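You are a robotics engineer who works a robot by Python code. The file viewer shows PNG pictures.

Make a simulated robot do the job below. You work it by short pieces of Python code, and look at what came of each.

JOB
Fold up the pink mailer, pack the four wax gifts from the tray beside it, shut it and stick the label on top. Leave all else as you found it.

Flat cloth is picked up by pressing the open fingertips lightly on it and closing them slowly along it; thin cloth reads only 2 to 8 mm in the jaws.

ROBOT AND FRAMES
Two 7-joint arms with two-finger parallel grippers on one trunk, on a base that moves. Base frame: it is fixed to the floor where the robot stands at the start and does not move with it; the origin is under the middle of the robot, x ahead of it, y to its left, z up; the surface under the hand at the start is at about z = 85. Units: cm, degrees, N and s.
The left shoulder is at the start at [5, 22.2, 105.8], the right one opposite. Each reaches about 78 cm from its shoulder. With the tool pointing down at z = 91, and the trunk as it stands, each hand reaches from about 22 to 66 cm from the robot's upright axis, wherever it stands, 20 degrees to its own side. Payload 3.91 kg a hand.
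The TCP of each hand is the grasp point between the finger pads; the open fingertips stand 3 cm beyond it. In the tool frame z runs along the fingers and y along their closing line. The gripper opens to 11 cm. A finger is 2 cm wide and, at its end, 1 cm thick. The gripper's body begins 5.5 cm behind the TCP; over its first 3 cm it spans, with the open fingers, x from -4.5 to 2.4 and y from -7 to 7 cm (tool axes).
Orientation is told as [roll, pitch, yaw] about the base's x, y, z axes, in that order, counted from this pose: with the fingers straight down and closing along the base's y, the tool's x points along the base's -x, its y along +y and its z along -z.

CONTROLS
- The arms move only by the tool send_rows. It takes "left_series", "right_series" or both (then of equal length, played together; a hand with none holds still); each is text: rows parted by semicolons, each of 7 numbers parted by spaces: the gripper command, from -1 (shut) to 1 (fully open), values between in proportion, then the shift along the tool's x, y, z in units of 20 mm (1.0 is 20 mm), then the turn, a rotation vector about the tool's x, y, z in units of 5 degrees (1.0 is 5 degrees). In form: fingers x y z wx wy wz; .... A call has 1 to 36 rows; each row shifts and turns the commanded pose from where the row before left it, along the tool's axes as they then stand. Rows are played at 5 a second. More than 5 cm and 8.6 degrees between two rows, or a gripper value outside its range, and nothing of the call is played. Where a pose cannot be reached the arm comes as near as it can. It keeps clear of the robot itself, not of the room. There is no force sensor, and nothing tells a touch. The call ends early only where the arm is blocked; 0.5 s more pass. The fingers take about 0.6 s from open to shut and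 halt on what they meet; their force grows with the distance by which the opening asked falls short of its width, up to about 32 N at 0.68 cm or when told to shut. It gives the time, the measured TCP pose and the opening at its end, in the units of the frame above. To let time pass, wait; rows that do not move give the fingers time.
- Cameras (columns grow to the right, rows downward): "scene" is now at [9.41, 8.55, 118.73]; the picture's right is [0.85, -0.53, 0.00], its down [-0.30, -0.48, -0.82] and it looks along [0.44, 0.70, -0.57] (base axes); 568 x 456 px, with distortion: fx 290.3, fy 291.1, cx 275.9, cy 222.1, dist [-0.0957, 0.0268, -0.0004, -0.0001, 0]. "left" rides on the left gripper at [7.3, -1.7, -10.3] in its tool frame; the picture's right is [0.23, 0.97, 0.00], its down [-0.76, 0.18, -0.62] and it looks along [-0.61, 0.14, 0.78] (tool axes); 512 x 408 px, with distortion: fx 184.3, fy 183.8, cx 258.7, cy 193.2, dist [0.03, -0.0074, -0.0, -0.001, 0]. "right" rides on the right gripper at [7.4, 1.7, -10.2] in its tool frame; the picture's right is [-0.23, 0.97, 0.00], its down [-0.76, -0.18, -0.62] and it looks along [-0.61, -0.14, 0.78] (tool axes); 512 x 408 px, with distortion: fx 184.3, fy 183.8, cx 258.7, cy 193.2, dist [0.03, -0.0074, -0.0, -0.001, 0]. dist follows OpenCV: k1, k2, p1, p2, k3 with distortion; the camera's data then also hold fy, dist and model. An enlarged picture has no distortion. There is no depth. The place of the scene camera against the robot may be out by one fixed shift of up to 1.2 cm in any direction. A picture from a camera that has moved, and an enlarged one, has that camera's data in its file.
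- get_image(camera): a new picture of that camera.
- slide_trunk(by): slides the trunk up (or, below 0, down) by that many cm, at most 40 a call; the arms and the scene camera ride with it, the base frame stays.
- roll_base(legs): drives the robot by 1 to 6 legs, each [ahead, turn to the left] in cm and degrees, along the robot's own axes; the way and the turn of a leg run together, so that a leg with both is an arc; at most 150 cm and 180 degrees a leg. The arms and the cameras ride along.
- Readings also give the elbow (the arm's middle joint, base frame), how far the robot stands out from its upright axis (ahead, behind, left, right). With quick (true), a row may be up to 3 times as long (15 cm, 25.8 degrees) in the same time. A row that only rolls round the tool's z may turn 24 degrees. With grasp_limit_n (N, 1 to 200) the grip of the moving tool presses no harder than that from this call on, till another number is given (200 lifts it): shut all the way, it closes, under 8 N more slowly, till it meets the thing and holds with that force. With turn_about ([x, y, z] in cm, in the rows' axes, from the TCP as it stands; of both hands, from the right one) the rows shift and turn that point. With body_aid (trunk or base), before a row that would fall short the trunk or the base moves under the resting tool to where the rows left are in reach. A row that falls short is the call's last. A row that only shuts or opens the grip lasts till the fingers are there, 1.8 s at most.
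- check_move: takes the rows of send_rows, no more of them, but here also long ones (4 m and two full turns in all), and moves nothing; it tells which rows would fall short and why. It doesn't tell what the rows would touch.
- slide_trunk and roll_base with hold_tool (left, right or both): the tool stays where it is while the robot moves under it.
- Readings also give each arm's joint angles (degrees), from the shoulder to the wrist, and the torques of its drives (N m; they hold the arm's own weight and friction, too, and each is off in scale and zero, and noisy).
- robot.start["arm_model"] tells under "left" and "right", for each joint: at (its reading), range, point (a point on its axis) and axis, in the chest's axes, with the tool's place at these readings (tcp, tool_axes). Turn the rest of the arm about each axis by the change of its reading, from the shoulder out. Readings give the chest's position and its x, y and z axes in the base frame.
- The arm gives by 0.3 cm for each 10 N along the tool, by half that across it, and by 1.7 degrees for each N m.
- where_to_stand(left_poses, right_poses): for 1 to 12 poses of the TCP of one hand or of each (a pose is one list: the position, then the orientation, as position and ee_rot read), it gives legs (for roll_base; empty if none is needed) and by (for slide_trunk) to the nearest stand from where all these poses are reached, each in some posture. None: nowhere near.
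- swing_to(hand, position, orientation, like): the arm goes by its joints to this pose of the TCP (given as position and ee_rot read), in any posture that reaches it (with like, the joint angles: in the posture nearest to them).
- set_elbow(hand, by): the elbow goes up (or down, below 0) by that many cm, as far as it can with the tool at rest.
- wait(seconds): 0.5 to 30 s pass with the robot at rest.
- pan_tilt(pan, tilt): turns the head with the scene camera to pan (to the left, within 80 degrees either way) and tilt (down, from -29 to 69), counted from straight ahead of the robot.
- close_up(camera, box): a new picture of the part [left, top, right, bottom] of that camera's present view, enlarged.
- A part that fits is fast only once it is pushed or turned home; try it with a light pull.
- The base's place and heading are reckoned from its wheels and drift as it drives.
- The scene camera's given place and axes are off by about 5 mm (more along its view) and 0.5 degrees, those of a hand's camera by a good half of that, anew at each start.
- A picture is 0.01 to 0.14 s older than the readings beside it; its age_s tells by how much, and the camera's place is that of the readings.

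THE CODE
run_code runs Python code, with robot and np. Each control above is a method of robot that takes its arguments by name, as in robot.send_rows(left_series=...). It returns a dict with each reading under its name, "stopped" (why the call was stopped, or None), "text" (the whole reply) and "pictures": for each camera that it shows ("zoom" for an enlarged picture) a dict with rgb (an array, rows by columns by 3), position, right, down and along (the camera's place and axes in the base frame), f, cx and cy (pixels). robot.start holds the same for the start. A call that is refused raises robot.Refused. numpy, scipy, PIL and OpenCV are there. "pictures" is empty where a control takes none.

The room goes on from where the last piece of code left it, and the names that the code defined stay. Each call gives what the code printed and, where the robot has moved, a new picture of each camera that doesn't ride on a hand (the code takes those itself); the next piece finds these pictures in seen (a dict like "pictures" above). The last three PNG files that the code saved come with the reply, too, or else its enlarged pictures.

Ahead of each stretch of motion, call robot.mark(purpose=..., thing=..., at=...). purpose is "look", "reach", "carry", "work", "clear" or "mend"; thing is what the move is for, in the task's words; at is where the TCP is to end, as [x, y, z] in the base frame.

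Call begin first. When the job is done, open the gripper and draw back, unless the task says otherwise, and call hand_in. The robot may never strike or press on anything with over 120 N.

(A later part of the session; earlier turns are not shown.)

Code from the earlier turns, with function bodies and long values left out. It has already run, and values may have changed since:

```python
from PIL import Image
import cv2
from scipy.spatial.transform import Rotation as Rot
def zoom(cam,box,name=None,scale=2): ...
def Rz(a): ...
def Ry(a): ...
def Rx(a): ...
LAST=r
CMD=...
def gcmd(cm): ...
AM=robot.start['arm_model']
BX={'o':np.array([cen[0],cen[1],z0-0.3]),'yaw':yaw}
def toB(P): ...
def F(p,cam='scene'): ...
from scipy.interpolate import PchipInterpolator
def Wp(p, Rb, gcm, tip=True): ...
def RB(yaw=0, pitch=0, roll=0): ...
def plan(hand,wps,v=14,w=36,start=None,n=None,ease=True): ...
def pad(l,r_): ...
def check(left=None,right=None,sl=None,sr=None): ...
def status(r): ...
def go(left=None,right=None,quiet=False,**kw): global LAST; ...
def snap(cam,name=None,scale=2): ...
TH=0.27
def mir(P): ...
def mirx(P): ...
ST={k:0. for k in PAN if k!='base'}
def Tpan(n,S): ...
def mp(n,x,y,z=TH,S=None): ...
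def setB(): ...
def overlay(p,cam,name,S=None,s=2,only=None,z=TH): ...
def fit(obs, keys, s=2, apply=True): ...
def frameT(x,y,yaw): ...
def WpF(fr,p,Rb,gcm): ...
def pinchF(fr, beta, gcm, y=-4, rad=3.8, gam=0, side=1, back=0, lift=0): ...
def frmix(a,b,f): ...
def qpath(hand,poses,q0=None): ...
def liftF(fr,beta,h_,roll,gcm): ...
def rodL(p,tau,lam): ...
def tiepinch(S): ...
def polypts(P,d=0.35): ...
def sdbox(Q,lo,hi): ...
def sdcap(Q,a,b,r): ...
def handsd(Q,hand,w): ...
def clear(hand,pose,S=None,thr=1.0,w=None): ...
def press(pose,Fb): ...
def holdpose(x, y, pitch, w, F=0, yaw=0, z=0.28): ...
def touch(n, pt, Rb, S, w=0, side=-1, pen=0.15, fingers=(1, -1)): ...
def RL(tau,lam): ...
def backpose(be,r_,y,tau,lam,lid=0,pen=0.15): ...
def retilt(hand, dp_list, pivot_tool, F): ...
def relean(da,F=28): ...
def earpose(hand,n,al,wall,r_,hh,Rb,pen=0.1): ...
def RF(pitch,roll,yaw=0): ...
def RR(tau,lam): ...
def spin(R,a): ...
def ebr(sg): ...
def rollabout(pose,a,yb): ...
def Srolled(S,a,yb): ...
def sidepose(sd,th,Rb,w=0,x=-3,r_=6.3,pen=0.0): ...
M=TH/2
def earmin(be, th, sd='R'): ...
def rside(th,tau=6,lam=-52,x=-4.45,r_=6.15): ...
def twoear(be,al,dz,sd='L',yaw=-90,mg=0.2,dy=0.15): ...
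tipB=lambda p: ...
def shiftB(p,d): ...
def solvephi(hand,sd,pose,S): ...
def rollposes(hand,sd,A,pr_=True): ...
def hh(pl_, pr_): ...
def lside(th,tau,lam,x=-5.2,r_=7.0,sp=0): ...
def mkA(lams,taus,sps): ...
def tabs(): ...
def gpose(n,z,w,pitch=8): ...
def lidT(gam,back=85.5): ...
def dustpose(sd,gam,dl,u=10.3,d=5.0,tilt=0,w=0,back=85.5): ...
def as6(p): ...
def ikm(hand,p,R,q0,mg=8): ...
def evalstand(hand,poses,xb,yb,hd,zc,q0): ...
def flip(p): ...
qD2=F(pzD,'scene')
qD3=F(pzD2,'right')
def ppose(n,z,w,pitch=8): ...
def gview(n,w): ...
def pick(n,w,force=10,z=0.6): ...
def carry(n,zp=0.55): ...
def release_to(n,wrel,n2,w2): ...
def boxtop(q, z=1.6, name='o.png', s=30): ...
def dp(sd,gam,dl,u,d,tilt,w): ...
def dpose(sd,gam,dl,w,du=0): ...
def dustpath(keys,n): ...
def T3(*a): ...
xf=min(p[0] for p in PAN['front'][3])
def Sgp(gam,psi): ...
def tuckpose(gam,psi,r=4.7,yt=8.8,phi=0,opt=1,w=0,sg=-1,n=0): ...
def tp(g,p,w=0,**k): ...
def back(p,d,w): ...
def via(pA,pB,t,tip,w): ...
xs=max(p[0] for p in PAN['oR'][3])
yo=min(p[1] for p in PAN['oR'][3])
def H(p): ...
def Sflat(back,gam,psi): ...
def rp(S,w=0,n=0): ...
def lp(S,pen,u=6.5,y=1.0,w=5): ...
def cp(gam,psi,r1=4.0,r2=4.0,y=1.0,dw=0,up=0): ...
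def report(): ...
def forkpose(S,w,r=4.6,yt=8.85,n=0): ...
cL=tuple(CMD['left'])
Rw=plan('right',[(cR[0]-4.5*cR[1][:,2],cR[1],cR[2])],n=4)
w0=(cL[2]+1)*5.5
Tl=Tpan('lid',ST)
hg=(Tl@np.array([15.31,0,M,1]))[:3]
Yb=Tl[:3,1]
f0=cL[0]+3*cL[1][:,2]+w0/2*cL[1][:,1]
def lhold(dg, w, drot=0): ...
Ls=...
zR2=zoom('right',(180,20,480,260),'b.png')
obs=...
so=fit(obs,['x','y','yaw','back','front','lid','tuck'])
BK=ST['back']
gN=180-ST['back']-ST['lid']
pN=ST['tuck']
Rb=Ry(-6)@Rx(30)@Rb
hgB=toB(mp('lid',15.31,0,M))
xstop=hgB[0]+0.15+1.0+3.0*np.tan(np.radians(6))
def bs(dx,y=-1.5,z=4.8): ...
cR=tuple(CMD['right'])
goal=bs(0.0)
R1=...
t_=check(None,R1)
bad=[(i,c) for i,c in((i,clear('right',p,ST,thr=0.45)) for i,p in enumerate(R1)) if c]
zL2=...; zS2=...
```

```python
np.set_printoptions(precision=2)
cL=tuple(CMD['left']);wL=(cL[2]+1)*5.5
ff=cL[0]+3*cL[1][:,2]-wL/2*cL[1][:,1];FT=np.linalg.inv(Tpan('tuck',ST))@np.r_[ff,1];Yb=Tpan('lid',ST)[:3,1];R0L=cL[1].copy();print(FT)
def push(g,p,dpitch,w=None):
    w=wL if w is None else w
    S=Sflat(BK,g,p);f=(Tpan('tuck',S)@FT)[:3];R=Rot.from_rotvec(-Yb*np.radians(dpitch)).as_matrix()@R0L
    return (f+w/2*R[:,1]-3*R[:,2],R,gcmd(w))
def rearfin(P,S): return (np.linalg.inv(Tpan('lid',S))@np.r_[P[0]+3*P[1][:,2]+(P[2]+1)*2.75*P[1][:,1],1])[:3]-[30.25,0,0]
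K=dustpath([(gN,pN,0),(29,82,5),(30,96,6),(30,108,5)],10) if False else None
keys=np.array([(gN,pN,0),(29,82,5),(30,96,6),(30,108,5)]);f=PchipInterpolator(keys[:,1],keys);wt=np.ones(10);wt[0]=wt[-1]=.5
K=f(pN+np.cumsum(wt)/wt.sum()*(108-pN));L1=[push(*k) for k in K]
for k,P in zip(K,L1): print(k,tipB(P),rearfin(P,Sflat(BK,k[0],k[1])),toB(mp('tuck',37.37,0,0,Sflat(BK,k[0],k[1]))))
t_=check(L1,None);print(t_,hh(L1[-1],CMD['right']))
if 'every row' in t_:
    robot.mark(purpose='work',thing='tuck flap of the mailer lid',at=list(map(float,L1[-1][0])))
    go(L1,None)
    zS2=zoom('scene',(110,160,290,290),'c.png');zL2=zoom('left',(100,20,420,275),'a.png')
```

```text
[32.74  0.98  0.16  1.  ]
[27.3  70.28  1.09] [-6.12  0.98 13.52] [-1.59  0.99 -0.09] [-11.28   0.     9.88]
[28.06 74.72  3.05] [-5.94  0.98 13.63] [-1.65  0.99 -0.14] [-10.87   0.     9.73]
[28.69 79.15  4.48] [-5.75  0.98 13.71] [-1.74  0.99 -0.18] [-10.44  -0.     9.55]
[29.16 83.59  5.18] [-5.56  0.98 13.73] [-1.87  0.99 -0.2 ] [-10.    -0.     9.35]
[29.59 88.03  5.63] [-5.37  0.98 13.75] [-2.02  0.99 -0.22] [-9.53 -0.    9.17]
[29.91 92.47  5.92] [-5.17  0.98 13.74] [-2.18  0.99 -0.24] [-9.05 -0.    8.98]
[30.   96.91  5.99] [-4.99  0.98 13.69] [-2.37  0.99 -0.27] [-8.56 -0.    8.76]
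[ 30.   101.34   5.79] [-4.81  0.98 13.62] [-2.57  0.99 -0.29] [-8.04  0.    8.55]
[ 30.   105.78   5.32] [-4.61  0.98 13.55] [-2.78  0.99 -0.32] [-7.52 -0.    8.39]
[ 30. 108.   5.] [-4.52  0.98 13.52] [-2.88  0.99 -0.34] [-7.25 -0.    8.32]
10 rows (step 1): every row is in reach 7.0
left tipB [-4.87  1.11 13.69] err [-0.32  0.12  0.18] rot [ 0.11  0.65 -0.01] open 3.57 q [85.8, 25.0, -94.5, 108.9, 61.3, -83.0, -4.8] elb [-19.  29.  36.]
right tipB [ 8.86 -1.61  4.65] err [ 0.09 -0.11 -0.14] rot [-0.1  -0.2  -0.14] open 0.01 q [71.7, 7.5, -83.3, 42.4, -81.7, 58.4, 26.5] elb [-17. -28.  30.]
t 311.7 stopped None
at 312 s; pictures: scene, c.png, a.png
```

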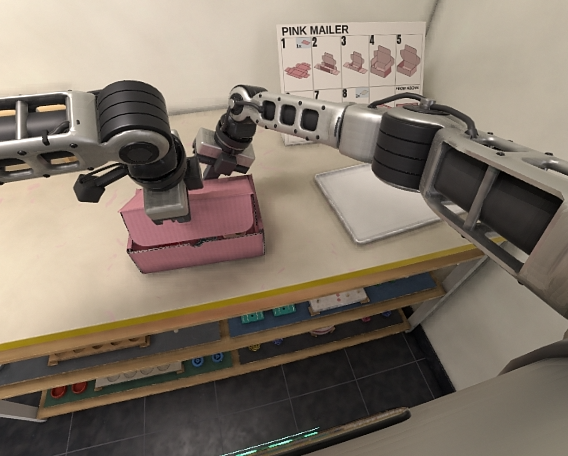

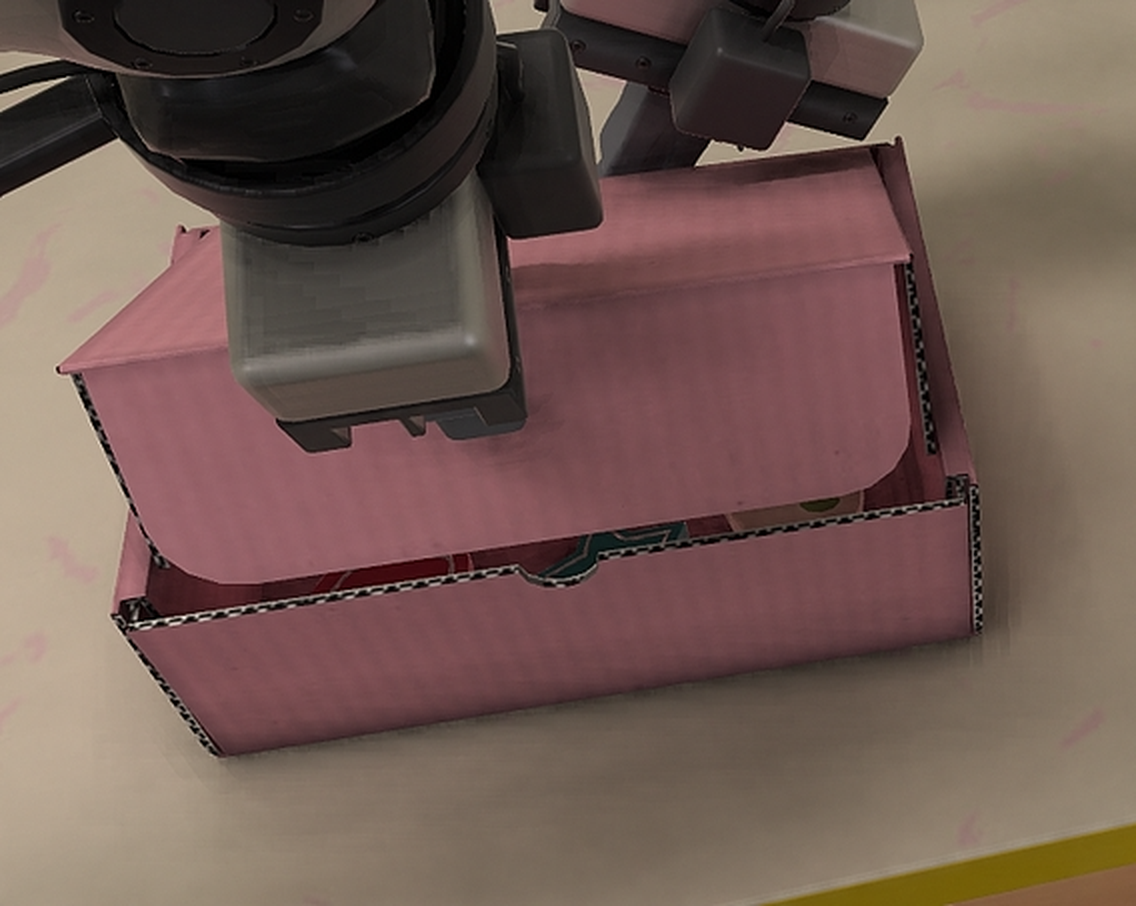

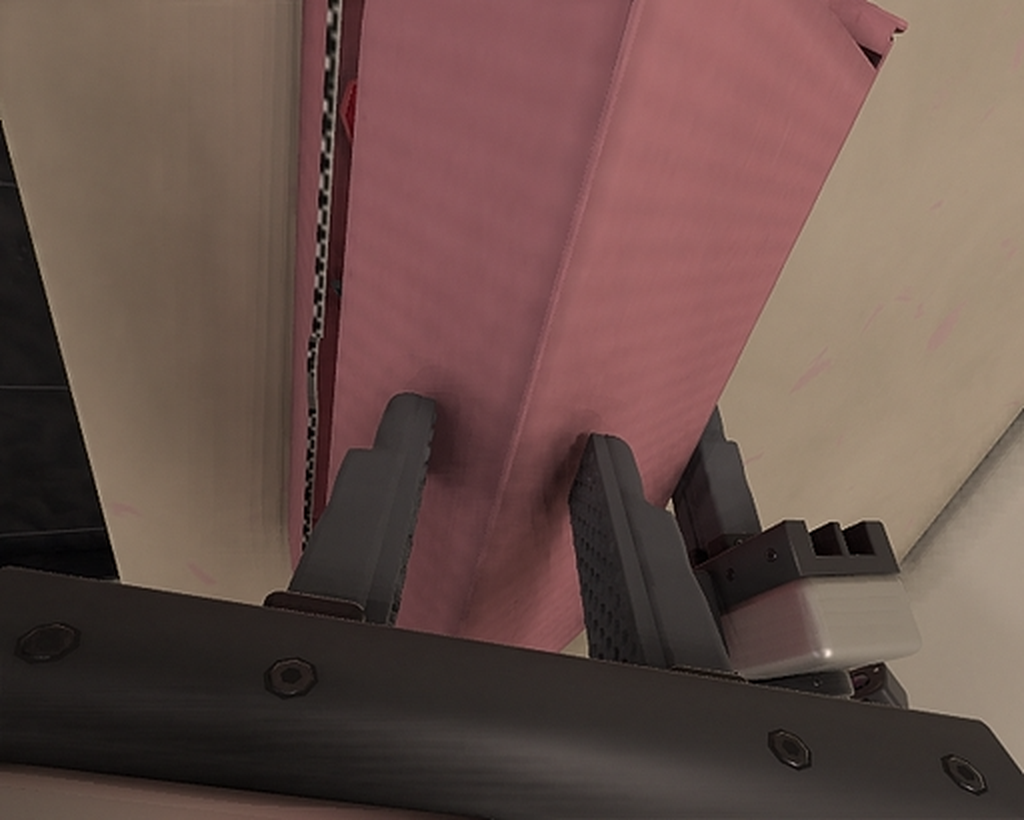

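```python
wt=np.ones(9);wt[0]=wt[-1]=.5;t=np.cumsum(wt)/wt.sum()
K=[(30-14.5*s,108.5 if s<0.45 else 108.5-4*(s-0.45)/0.55,5+10*s) for s in t];L1=[push(*k) for k in K]
for k,P in zip(K,L1): S=Sflat(BK,k[0],k[1]);print(np.round(k,1),tipB(P),rearfin(P,S),toB(mp('tuck',37.37,0,0,S)),{a:b for a,b in clear('left',P,S,thr=0.6).items() if a.startswith('front')})
t_=check(L1,None);print(t_,hh(L1[-1],CMD['right']))
if 'every row' in t_:
    robot.mark(purpose='work',thing='mailer lid',at=list(map(float,L1[-1][0])))
    go(L1,None)
    zS2=zoom('scene',(110,160,290,290),'c.png');zL2=zoom('left',(100,20,420,275),'a.png')
```

```text
[ 29.1 108.5   5.6] [-4.58  0.98 13.32] [-2.92  0.99 -0.34] [-7.2   0.    8.08] {}
[ 27.3 108.5   6.9] [-4.74  0.98 12.93] [-2.95  0.99 -0.32] [-7.2  -0.    7.62] {}
[ 25.5 108.5   8.1] [-4.89  0.98 12.53] [-2.97  0.99 -0.3 ] [-7.19 -0.    7.16] {}
[ 23.7 108.5   9.4] [-5.03  0.98 12.12] [-3.    0.99 -0.27] [-7.16  0.    6.7 ] {}
[ 21.8 107.7  10.6] [-5.18  0.98 11.72] [-2.99  0.99 -0.24] [-7.22 -0.    6.25] {}
[ 20.  106.8  11.9] [-5.33  0.98 11.31] [-2.98  0.99 -0.21] [-7.28  0.    5.8 ] {}
[ 18.2 105.9  13.1] [-5.47  0.98 10.89] [-2.97  0.99 -0.17] [-7.32  0.    5.35] {}
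[ 16.4 105.   14.4] [-5.59  0.98 10.47] [-2.96  0.99 -0.14] [-7.35 -0.    4.89] {}
[ 15.5 104.5  15. ] [-5.65  0.98 10.26] [-2.96  0.99 -0.12] [-7.36  0.    4.66] {}
9 rows (step 1): every row is in reach 7.8
left tipB [-5.91  1.12 10.35] err [-0.25  0.13  0.1 ] rot [0.04 0.45 0.2 ] open 3.53 q [82.7, 25.1, -101.6, 116.0, 44.0, -82.4, 6.8] elb [-19.  30.  34.]
right tipB [ 8.88 -1.61  4.65] err [ 0.1  -0.11 -0.14] rot [-0.1  -0.2  -0.24] open 0.01 q [72.0, 7.8, -83.3, 43.0, -81.8, 58.6, 27.0] elb [-17. -28.  30.]
t 313.8 stopped None
at 314 s; pictures: scene, c.png, a.png
```

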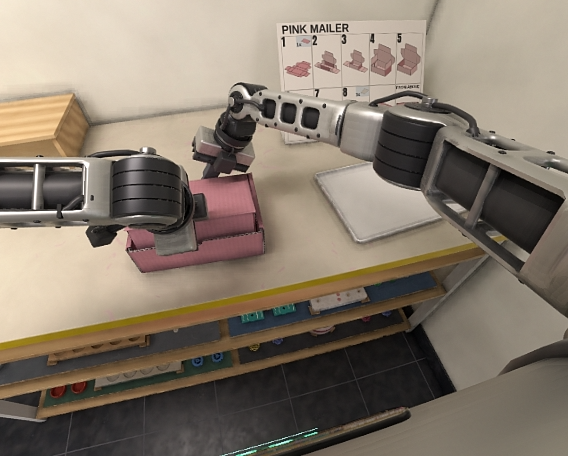

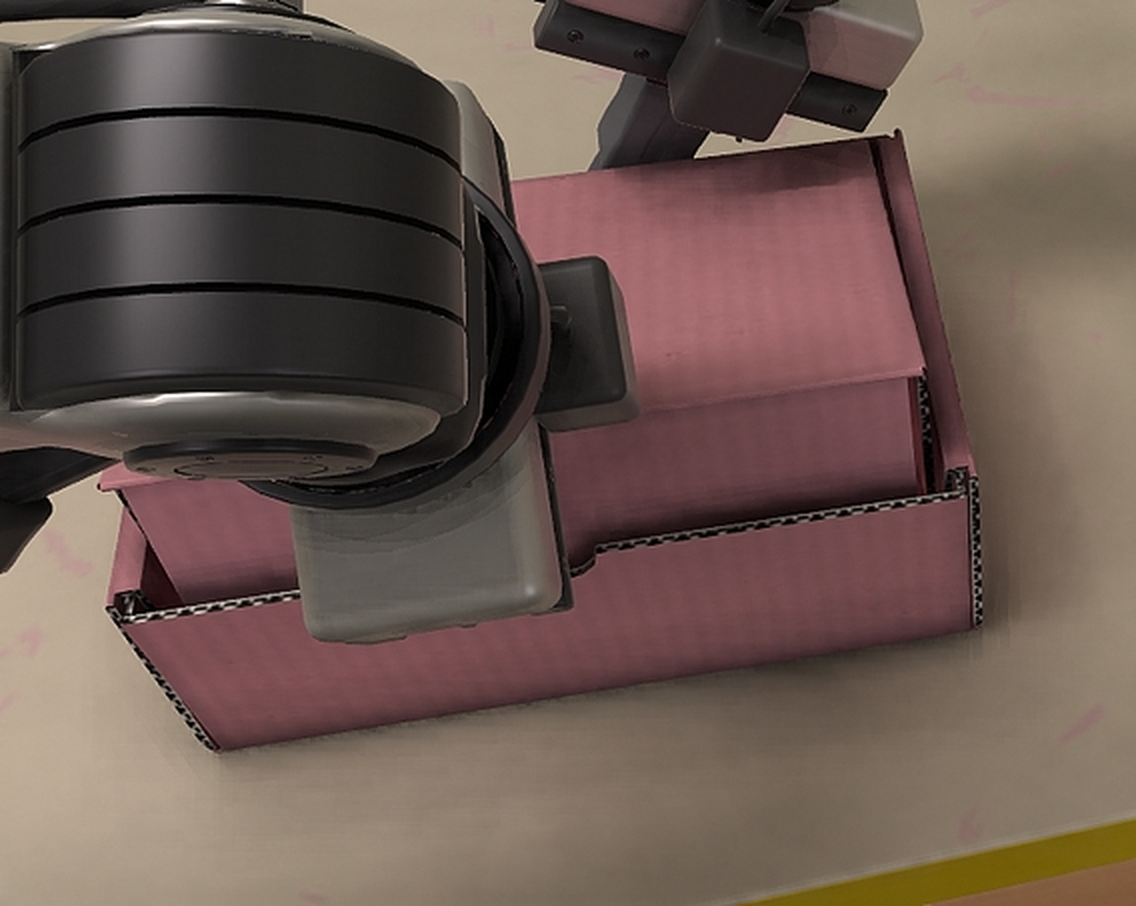

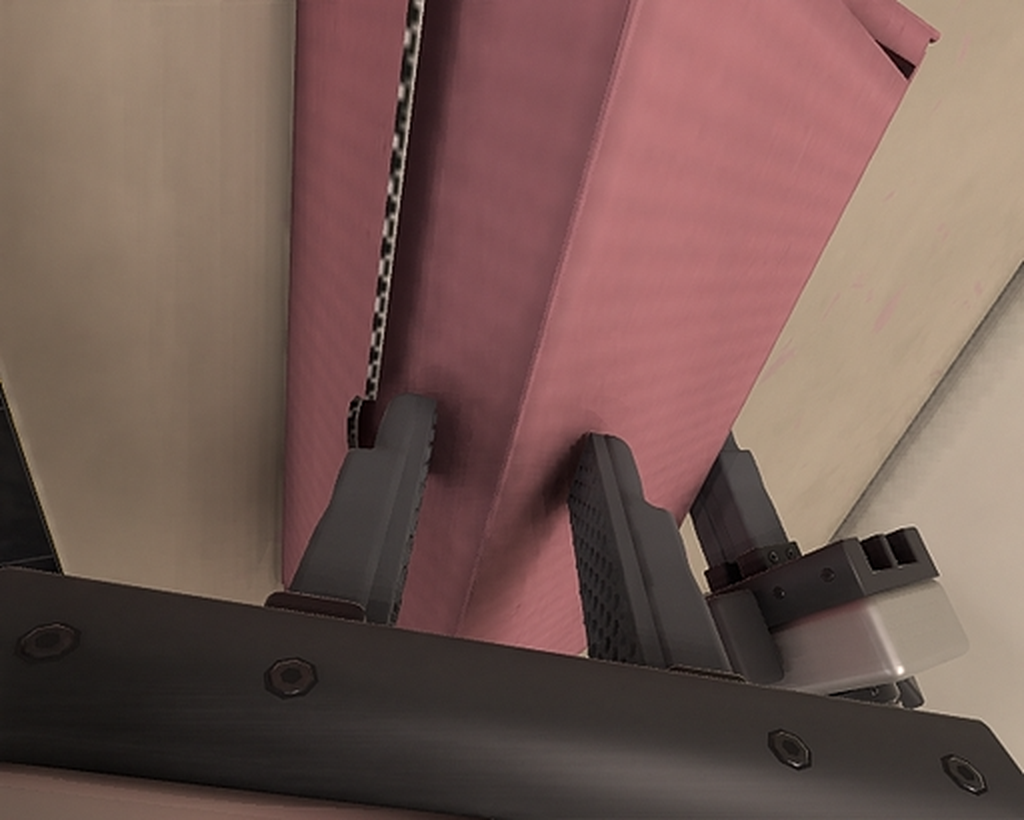

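```python
cL=tuple(CMD['left']);Sx=Sflat(BK,15.5,104.5);RF=np.linalg.inv(Tpan('lid',Sx))@np.r_[cL[0]+3*cL[1][:,2]+wL/2*cL[1][:,1],1];print(RF)
def psi_wall(g):
    ps=np.arange(80,110,0.25);d=[]
    for p in ps:
        S=Sflat(BK,g,p);d.append((np.linalg.inv(Tpan('front',S))@np.r_[mp('tuck',37.37,0,0,S),1])[2]-TH)
    return ps[np.argmax(np.array(d)>0)]
def press(g,dpitch,w,pen):
    S=Sflat(BK,g,95);f=(Tpan('lid',S)@np.array([RF[0],RF[1],pen,1]))[:3];R=Rot.from_rotvec(-Yb*np.radians(dpitch)).as_matrix()@R0L
    return (f-w/2*R[:,1]-3*R[:,2],R,gcmd(w))
K=[(15.3,12.5,3.9,-0.08),(14.7,7,4.5,0),(13.3,1.5,5.1,0.05),(11,-3.5,5.7,0.1),(8,-8,6.2,0.1),(5,-11,6.2,0.1),(2.5,-13,6.2,0.12),(0.5,-14,6.2,0.15),(-0.8,-14,6.2,0.2)]
L1=[press(*k) for k in K]
for k,P in zip(K,L1): S=Sflat(BK,k[0],psi_wall(k[0]));print(k,S['tuck'],tipB(P),{a:b for a,b in clear('left',P,S,thr=0.6).items()})
t_=check(L1,None);print(t_,hh(L1[-1],CMD['right']))
if 'every row' in t_:
    robot.mark(purpose='work',thing='mailer lid',at=list(map(float,L1[-1][0])))
    go(L1,None)
    zS2=zoom('scene',(110,160,290,290),'c.png');zL2=zoom('left',(100,20,420,275),'a.png')
```

```text
[27.29  0.99 -0.12  1.  ]
(15.3, 12.5, 3.9, -0.08) 100.5 [-5.87  0.98 10.15] {'lid:f+': 0.1, 'tuck:f-': 0.13}
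(14.7, 7, 4.5, 0) 100.25 [-6.29  0.98  9.98] {'lid:f+': 0.02}
(13.3, 1.5, 5.1, 0.05) 99.75 [-6.74  0.98  9.75] {'lid:f+': -0.02}
(11, -3.5, 5.7, 0.1) 99.0 [-7.21  0.98  9.36] {'lid:f+': -0.07}
(8, -8, 6.2, 0.1) 97.5 [-7.61  0.98  8.92] {'lid:f+': -0.08}
(5, -11, 6.2, 0.1) 95.75 [-7.71  0.98  8.45] {'lid:f+': -0.08}
(2.5, -13, 6.2, 0.12) 94.0 [-7.76  0.98  8.02] {'lid:f+': -0.11}
(0.5, -14, 6.2, 0.15) 92.25 [-7.77  0.98  7.63] {'lid:f+': -0.14}
(-0.8, -14, 6.2, 0.2) 91.25 [-7.77  0.98  7.3 ] {'lid:f+': -0.2}
9 rows (step 1): every row is in reach 7.5
left tipB [-7.77  1.05  7.44] err [-0.    0.07  0.14] rot [-0.04 -0.15  0.3 ] open 6.15 q [80.8, 22.6, -95.4, 98.0, 75.6, -81.2, -14.0] elb [-19.  28.  33.]
right tipB [ 8.83 -1.54  4.57] err [ 0.06 -0.03 -0.22] rot [-0.1  -0.1   0.06] open 0.01 q [72.0, 7.9, -83.3, 43.3, -81.8, 58.6, 27.0] elb [-17. -28.  29.]
t 315.9 stopped None
at 316 s; pictures: scene, c.png, a.png
```

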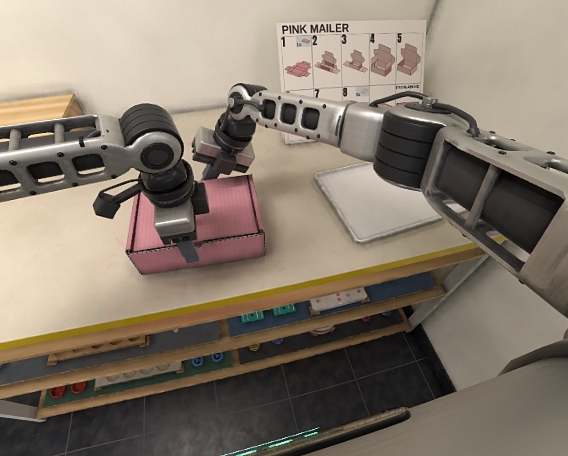

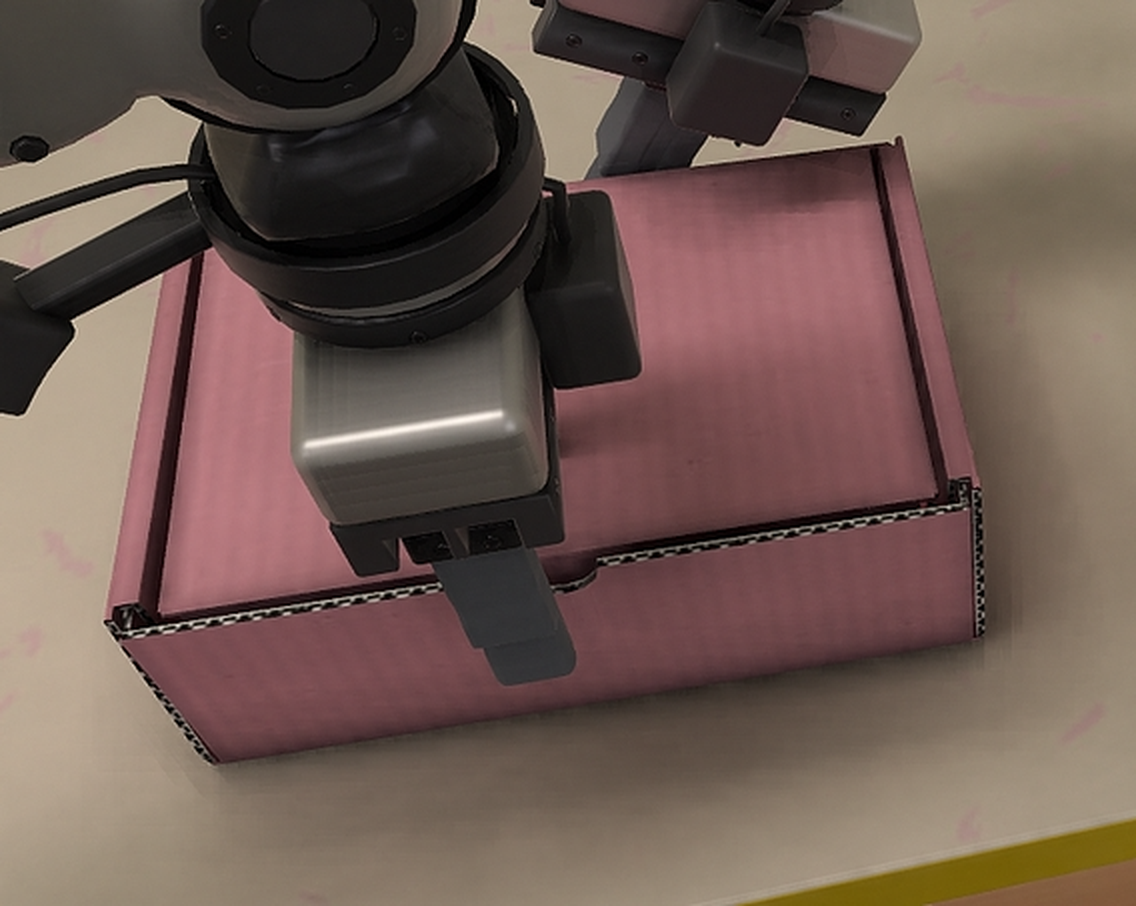

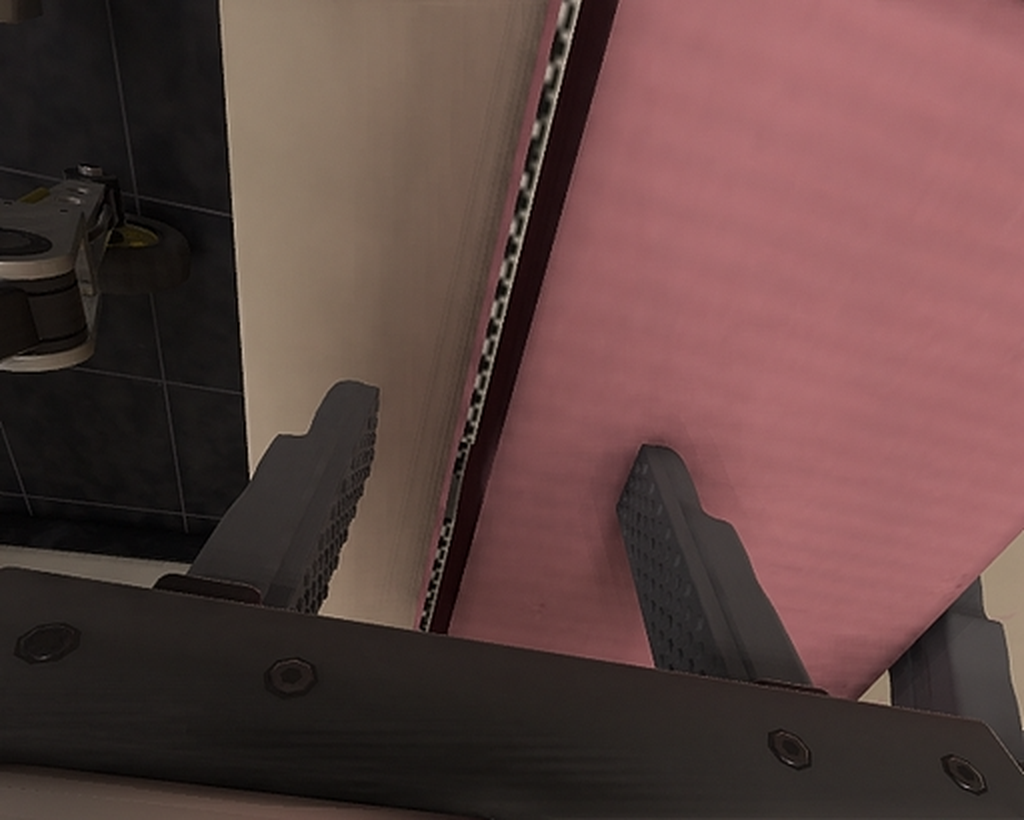

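```python
print(type(qD2),qD2.keys())
for q,n in((qD2,'a.png'),(qD3,'b.png')): Image.fromarray(cv2.resize(q['rgb'],None,fx=2,fy=2,interpolation=cv2.INTER_CUBIC)).save(n)
c2=dict(FL=(706,636),FR=(1005,596),BL=(371,305),BR=(644,274));c3=dict(FL=(243,316),FR=(9,404),BL=(712,559),BR=(505,623))
LB={}
for k in c2:
    r=T3((qD2,*c2[k]),(qD3,*c3[k]));LB[k]=r[0];print(k,r[0],toB(r[0]),r[1])
zc=zoom('scene',(275,20,430,148),'c.png')
```

```text
<class 'dict'> dict_keys(['position', 'right', 'down', 'along', 'f', 'cx', 'cy', 'age_s', 'rgb'])
FL [53.95 -6.89 92.53] [-12.   -65.12   7.48] [0.04039387380158909, 0.04039387380158889]
FR [ 56.32 -13.98  92.61] [-12.35 -72.58   7.56] [0.015034421139552678, 0.015034421139570979]
BL [64.6  -3.16 92.7 ] [ -0.72 -65.48   7.65] [0.026777591784035895, 0.026777591784044173]
BR [ 67.05 -10.38  92.69] [ -1.04 -73.1    7.64] [0.013952248224200792, 0.013952248224209032]
at 316 s; pictures: a.png, b.png, c.png
```

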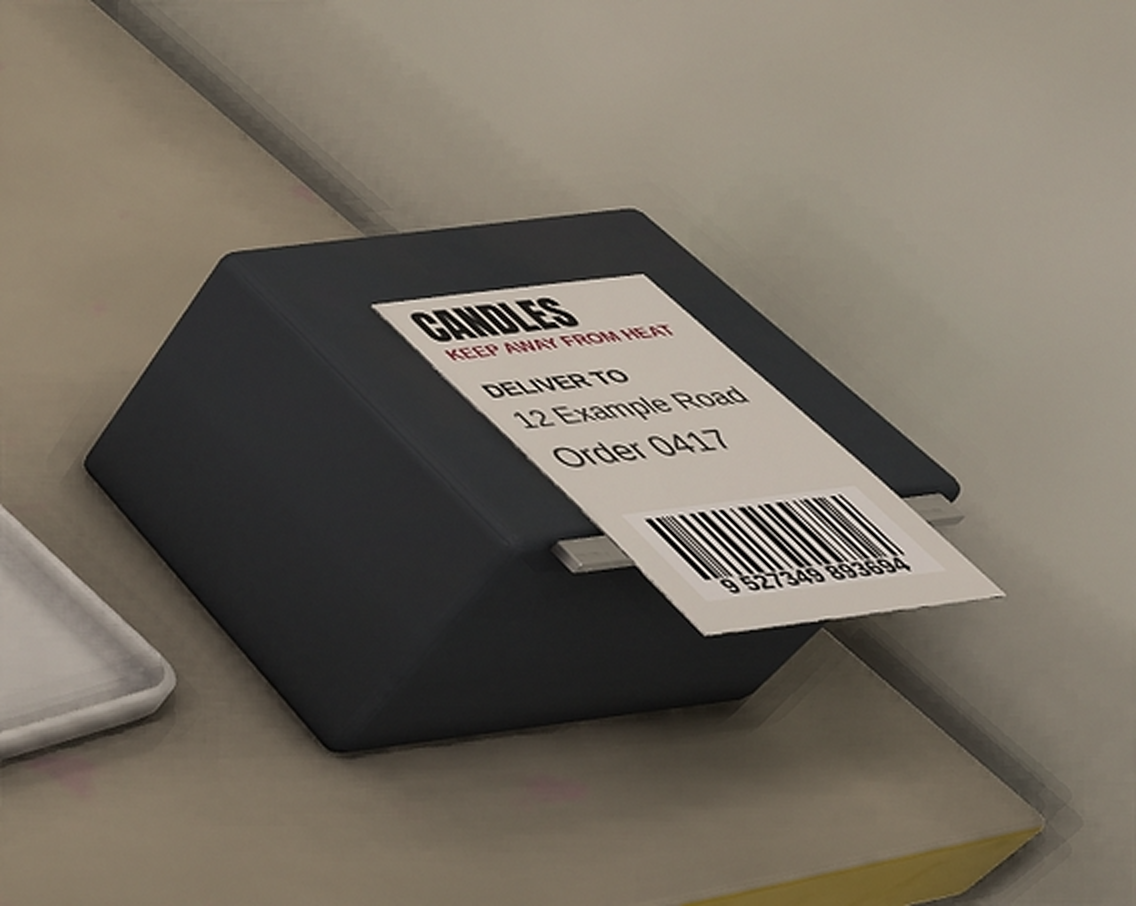

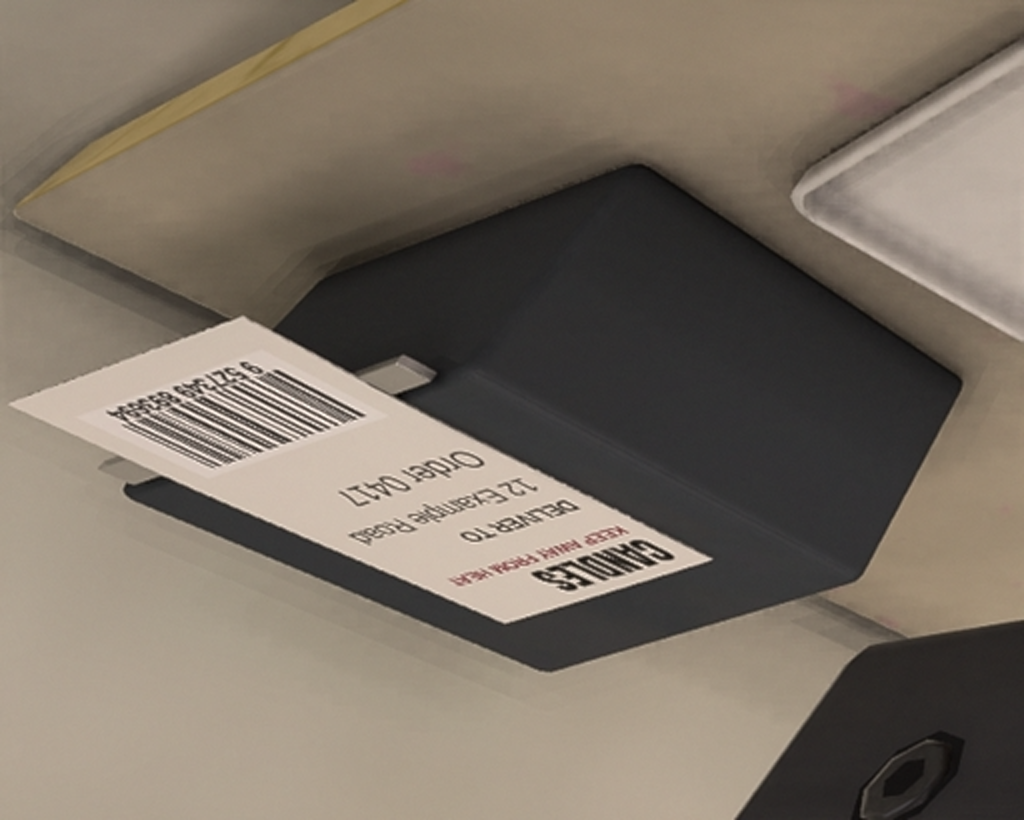

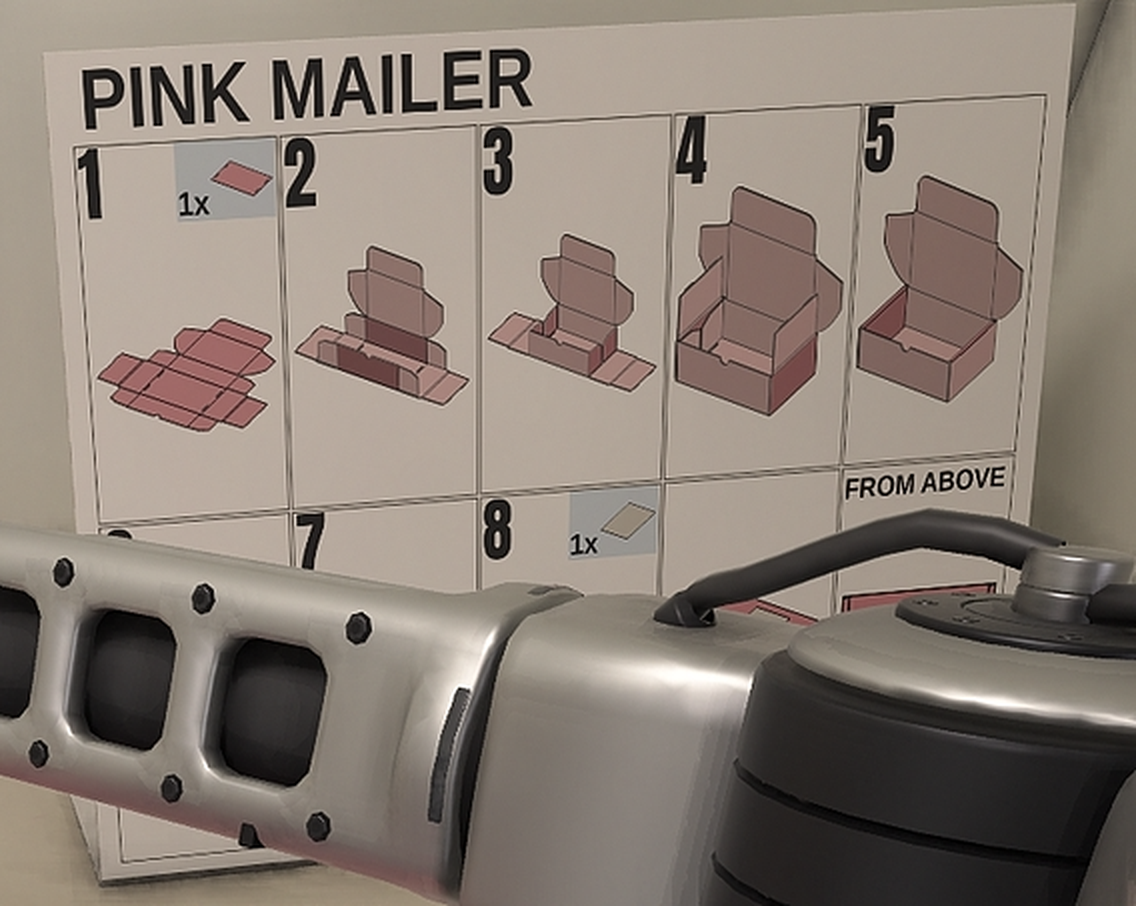

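```python
for nm,a,b_ in(('bar front left',(573,570),(402,356)),('bar back left',(556,545),(436,377)),('disp front-left foot',(335,752),(638,164)),('disp back right top',(638,210),(548,671)),('table corner',(1043,822),(15,212))):
    r=T3((qD2,*a),(qD3,*b_));print(nm,toB(r[0]),np.round(r[1],2))
Fm=(LB['FL']+LB['FR'])/2;Bm=(LB['BL']+LB['BR'])/2;uL=(Bm-Fm);LLEN=np.linalg.norm(uL);uL[2]=0;uL/=np.linalg.norm(uL);lyaw=np.degrees(np.arctan2(uL[1],uL[0]))-BX['yaw'];print(LLEN,lyaw,toB(Fm))
def hor(yaw,pitch,cam): # tool ahead, closing up/down; cam=+1: camera on the left
    return Rz(yaw)@Ry(pitch)@np.array([[0,0,1],[cam,0,0],[0,cam,0]],float)
ch=np.array(LAST['chest position']);A=np.array(LAST['chest axes']).T;lo,hi=np.array(AM['right']['range']).T
np.set_printoptions(precision=0)
for cam,gy in((1,0),(1,15),(1,-15),(-1,-15),(-1,-25)):
    tipF=toB(Fm+1.8*uL)
    PP=[Wp(tipF+[-4,0,0],hor(lyaw+gy,0,cam),3),Wp(tipF,hor(lyaw+gy,0,cam),3),Wp(tipF+[-3,10,7],hor(gy,0,cam),0),Wp([-8,-35,15],hor(gy,4,cam),0),Wp([-5,-10,13],hor(gy,8,cam),0),Wp([-4,0,9.5],Ry(10)@hor(gy,0,cam),0)]
    for q0 in([20,50,-40,90,-90,50,-160 if cam>0 else 10],[20,50,-40,90,80,-50,10 if cam>0 else 170]):
        q=np.array(q0,float);out=[]
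        for P,R,_ in PP:
            q,e=ikm('right',A.T@(P-ch),A.T@R,q);out.append(np.r_[q,e*10,np.minimum(q-lo,hi-q).min()])
        print(cam,gy);print(np.array(out)[[0,1,3,5]])
```

```text
bar front left [ -9.62 -63.77   7.46] [0.05 0.05]
bar back left [ -8.69 -64.27   7.26] [0.05 0.05]
disp front-left foot [ -8.61 -63.25   0.25] [0.03 0.03]
disp back right top [  1.55 -75.46   7.33] [0. 0.]
table corner [-14.09 -78.96   0.09] [0.03 0.03]
11.30278453974217 -2.218852517489726 [-12.17 -68.85   7.52]
1 0
[[   0.   22.   74.   71.  -90.   70. -172.   23.    0.]
 [   3.   24.   68.   68.  -90.   64. -172.   24.    0.]
 [ -20.  -15.   30.  131. -122.   38. -147.    0.    8.]
 [ -16.  -23.  -28.   92. -122.  -25. -172.   34.    0.]]
1 0
[[-14.  30.  56.  62. 124. -58. -11.   0.  40.]
 [ -8.  32.  52.  58. 122. -56. -11.   0.  42.]
 [-20. -15.  30. 131.  58. -38.  33.   0.   8.]
 [ -9. -15. -39.  98. -79. -42. 152.   0.   8.]]
1 15
[[   2.   31.   74.   59.  -90.   83. -172.   39.    0.]
 [   5.   32.   68.   57.  -90.   78. -172.   41.    0.]
 [  -8.  -15.   46.  125. -108.   65. -157.    0.    8.]
 [ -19.  -23.  -19.  105. -164.   11. -130.   19.    0.]]
1 15
[[ -8.  46.  44.  35. 134. -79. -20.   0.  30.]
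 [  3.  48.  38.  28. 131. -78. -22.   0.  26.]
 [-23.   4.  30. 125.  79. -41.  31.   0.  19.]
 [-15. -16. -28. 106. -44. -20. 115.   0.   7.]]
1 -15
[[  -2.   13.   70.   81.  -90.   51. -172.   12.    0.]
 [  -0.   15.   64.   78.  -90.   45. -172.   12.    0.]
 [ -23.  -20.   18.  133. -158.   21. -122.    0.    3.]
 [  -6.  -23.  -37.   78. -115.  -54. -172.   41.    0.]]
1 -15
[[-13.  19.  58.  78. 115. -40.  -5.   0.  42.]
 [ -8.  21.  54.  74. 113. -37.  -6.   0.  44.]
 [-24. -17.  16. 133.  14. -20.  68.   0.   6.]
 [  4. -15. -50.  86. -83. -70. 163.   0.   8.]]
-1 -15
[[-15.  20.  56.  78. -61.  38.  -7.   0.  43.]
 [-10.  22.  52.  74. -63.  35.  -7.   0.  45.]
 [-29.  19.  -2. 133. -48. -34. -28.   0.  11.]
 [  4. -15. -51.  86. -82. -70. -17.   0.   8.]]
-1 -15
[[-22.  25.  48.  78. 136. -32. 164.   0.   8.]
 [-16.  27.  44.  74. 135. -29. 164.   0.   8.]
 [-29.  11.   2. 133. 138.  28. 141.   0.  11.]
 [  4. -15. -50.  86.  97.  70. 163.   0.   8.]]
-1 -25
[[ -14.   14.   55.   85.  -67.   26.   -4.    0.   37.]
 [  -9.   16.   51.   81.  -69.   23.   -4.    0.   39.]
 [ -23.  -23.   17.  130. -164.   13.   61.   19.    0.]
 [  17.  -16.  -60.   75.  -74.  -90.  -11.    0.    7.]]
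-1 -25
[[-20.  19.  48.  85. 133. -19. 164.   0.   8.]
 [-15.  21.  44.  81. 131. -16. 164.   0.   8.]
 [-25.  -2.  -0. 131. 125.  32. 140.   0.  13.]
 [ 14. -18. -57.  75. 102.  88. 168.   0.   4.]]
at 316 s; pictures: none, as the robot has not moved
```

```python
GY=-12;np.set_printoptions(precision=1)
tipF=toB(Fm+1.7*uL);Rg=hor(lyaw+GY,0,-1);zt=Rg[:,2]
pre=Wp(tipF-3.4*zt,Rg,3);gp_=Wp(tipF,Rg,3)
cR=tuple(CMD['right']);cL=tuple(CMD['left'])
a=shiftB(cR,[0.7,-0.6,1.2]);b=shiftB(cR,[0.9,-5,7.5])
R1=plan('right',[a+(8,),b+(16,),via(b,pre,0.25,[3,-26,15],1.0)+(24,),via(b,pre,0.6,[-9,-50,14],2.5)+(24,),via(b,pre,0.92,[-15.5,-64,9.5],3)+(20,),pre+(10,)],w=36)
wL_=Wp([3.5,8,14.5],RB(-90,0,0),0)
L1=plan('left',[shiftB(cL,[0,0,3])+(7,),wL_+(10,)]);L1=L1
print(check(L1,R1));print(qpath('right',R1)[::3])
Sc=Sflat(BK,-0.8,91)
print([(i,c) for i,c in((i,clear('right',p,Sc,thr=0.5)) for i,p in enumerate(R1)) if c]);l_,r_,n_=pad(L1,R1);print([hh(l_[i],r_[i]) for i in range(0,12,2)])
# label pose on the lid
def labpose(pitch,z,xc=-0.15,yc=0,w=0):
    return Wp([xc-LLEN/2+1.7,yc,z],Ry(pitch)@hor(GY,0,-1),w)
C1=plan('right',[shiftB(gp_,[-2.5,0,2.5]),Wp([-10,-58,14.5],hor(GY+5,6,-1),0),Wp([-3,-35,15.5],hor(GY+12,14,-1),0),Wp([-3.5,-12,14],hor(GY+6,10,-1),0),labpose(9,11.5),labpose(9,9.4)],v=20,start=gp_)
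print(check(None,R1[1::2]+[R1[-1],gp_]+C1[1::2]+[C1[-1]]));print(qpath('right',R1+[gp_]+C1)[len(R1)::3])
```

```text
25 rows (step 1): every row is in reach
[[  72.6    8.   -82.9   42.9  -81.3   59.5   26.6    0. ]
 [  78.4   15.9  -81.2   51.1  -79.6   65.9   29.1    0. ]
 [  74.9   43.   -79.9   84.   -85.1   53.3   44.9    0. ]
 [  66.5   71.1  -77.5  103.1  -82.7   36.    45.4    0. ]
 [  64.7   94.4  -90.3  110.2  -38.9   13.6    4.     0. ]
 [ 105.9  114.  -132.1  106.3   -7.6   18.8  -32.5    0. ]
 [ 121.8  129.8 -141.1   96.9   -3.2   25.   -39.4    0. ]
 [ 134.5  141.3 -143.5   87.3    0.2   27.6  -43.1    0. ]
 [ 146.2  142.3 -146.6   76.7    1.5   28.2  -44.4    0. ]]
[(0, {'back:f+': 0.41, 'back:f-': 0.41, 'lid:f+': 0.41, 'lid:f-': 0.41})]
[8.0, 9.3, 9.8, 14.8, 25.2, 35.1]
26 rows (step 1): every row is in reach
[[ 155.4  142.4 -147.    71.7  -11.5   27.5  -35.8    0. ]
 [ 138.5  140.2 -141.    91.9   -9.6   17.7  -28.9    0. ]
 [ 134.6  137.7 -147.   113.9   13.6   -2.4  -51.5    0.1]
 [ 148.   147.  -147.   126.2   55.3  -31.5  -99.3    4. ]
 [ 151.   147.  -147.   134.8   60.7  -45.1  -98.7   10.6]
 [ 146.   147.  -147.   144.    63.5  -46.5  -96.2   17.9]
 [  65.8   20.3 -111.   115.5  -18.3 -108.8   18.7    0. ]
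 [  59.3   -2.5 -108.1   91.3  -16.2 -113.    16.9    0. ]]
at 316 s; pictures: scene
```

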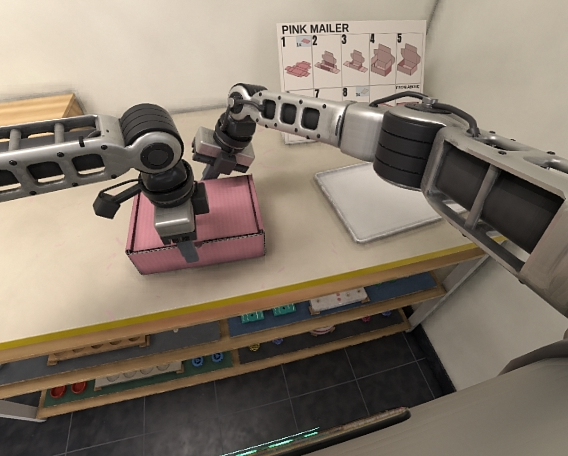

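```python
robot.mark(purpose='reach',thing='label',at=list(map(float,gp_[0])))
go(L1,R1)
zS2=zoom('scene',(110,160,290,290),'c.png');zR2=zoom('right',(130,60,390,268),'b.png');zD=zoom('scene',(450,140,568,235),'a.png')
```

```text
left tipB [ 3.5  8.1 14.5] err [-0.   0.1  0. ] rot [-0.   0.3  0.2] open 0.03 q [87.5, 20.7, -89.6, 67.3, 88.1, -88.7, -44.7] elb [-18.  27.  37.]
right tipB [-13.5 -68.2   7.6] err [ 0.3 -0.2  0.1] rot [-0.2 -0.   0.4] open 3.03 q [147.0, 142.2, -147.0, 75.8, 0.7, 29.0, -44.2] elb [-56. -46.  18.]
t 321.5 stopped None
at 322 s; pictures: scene, c.png, b.png, a.png
```

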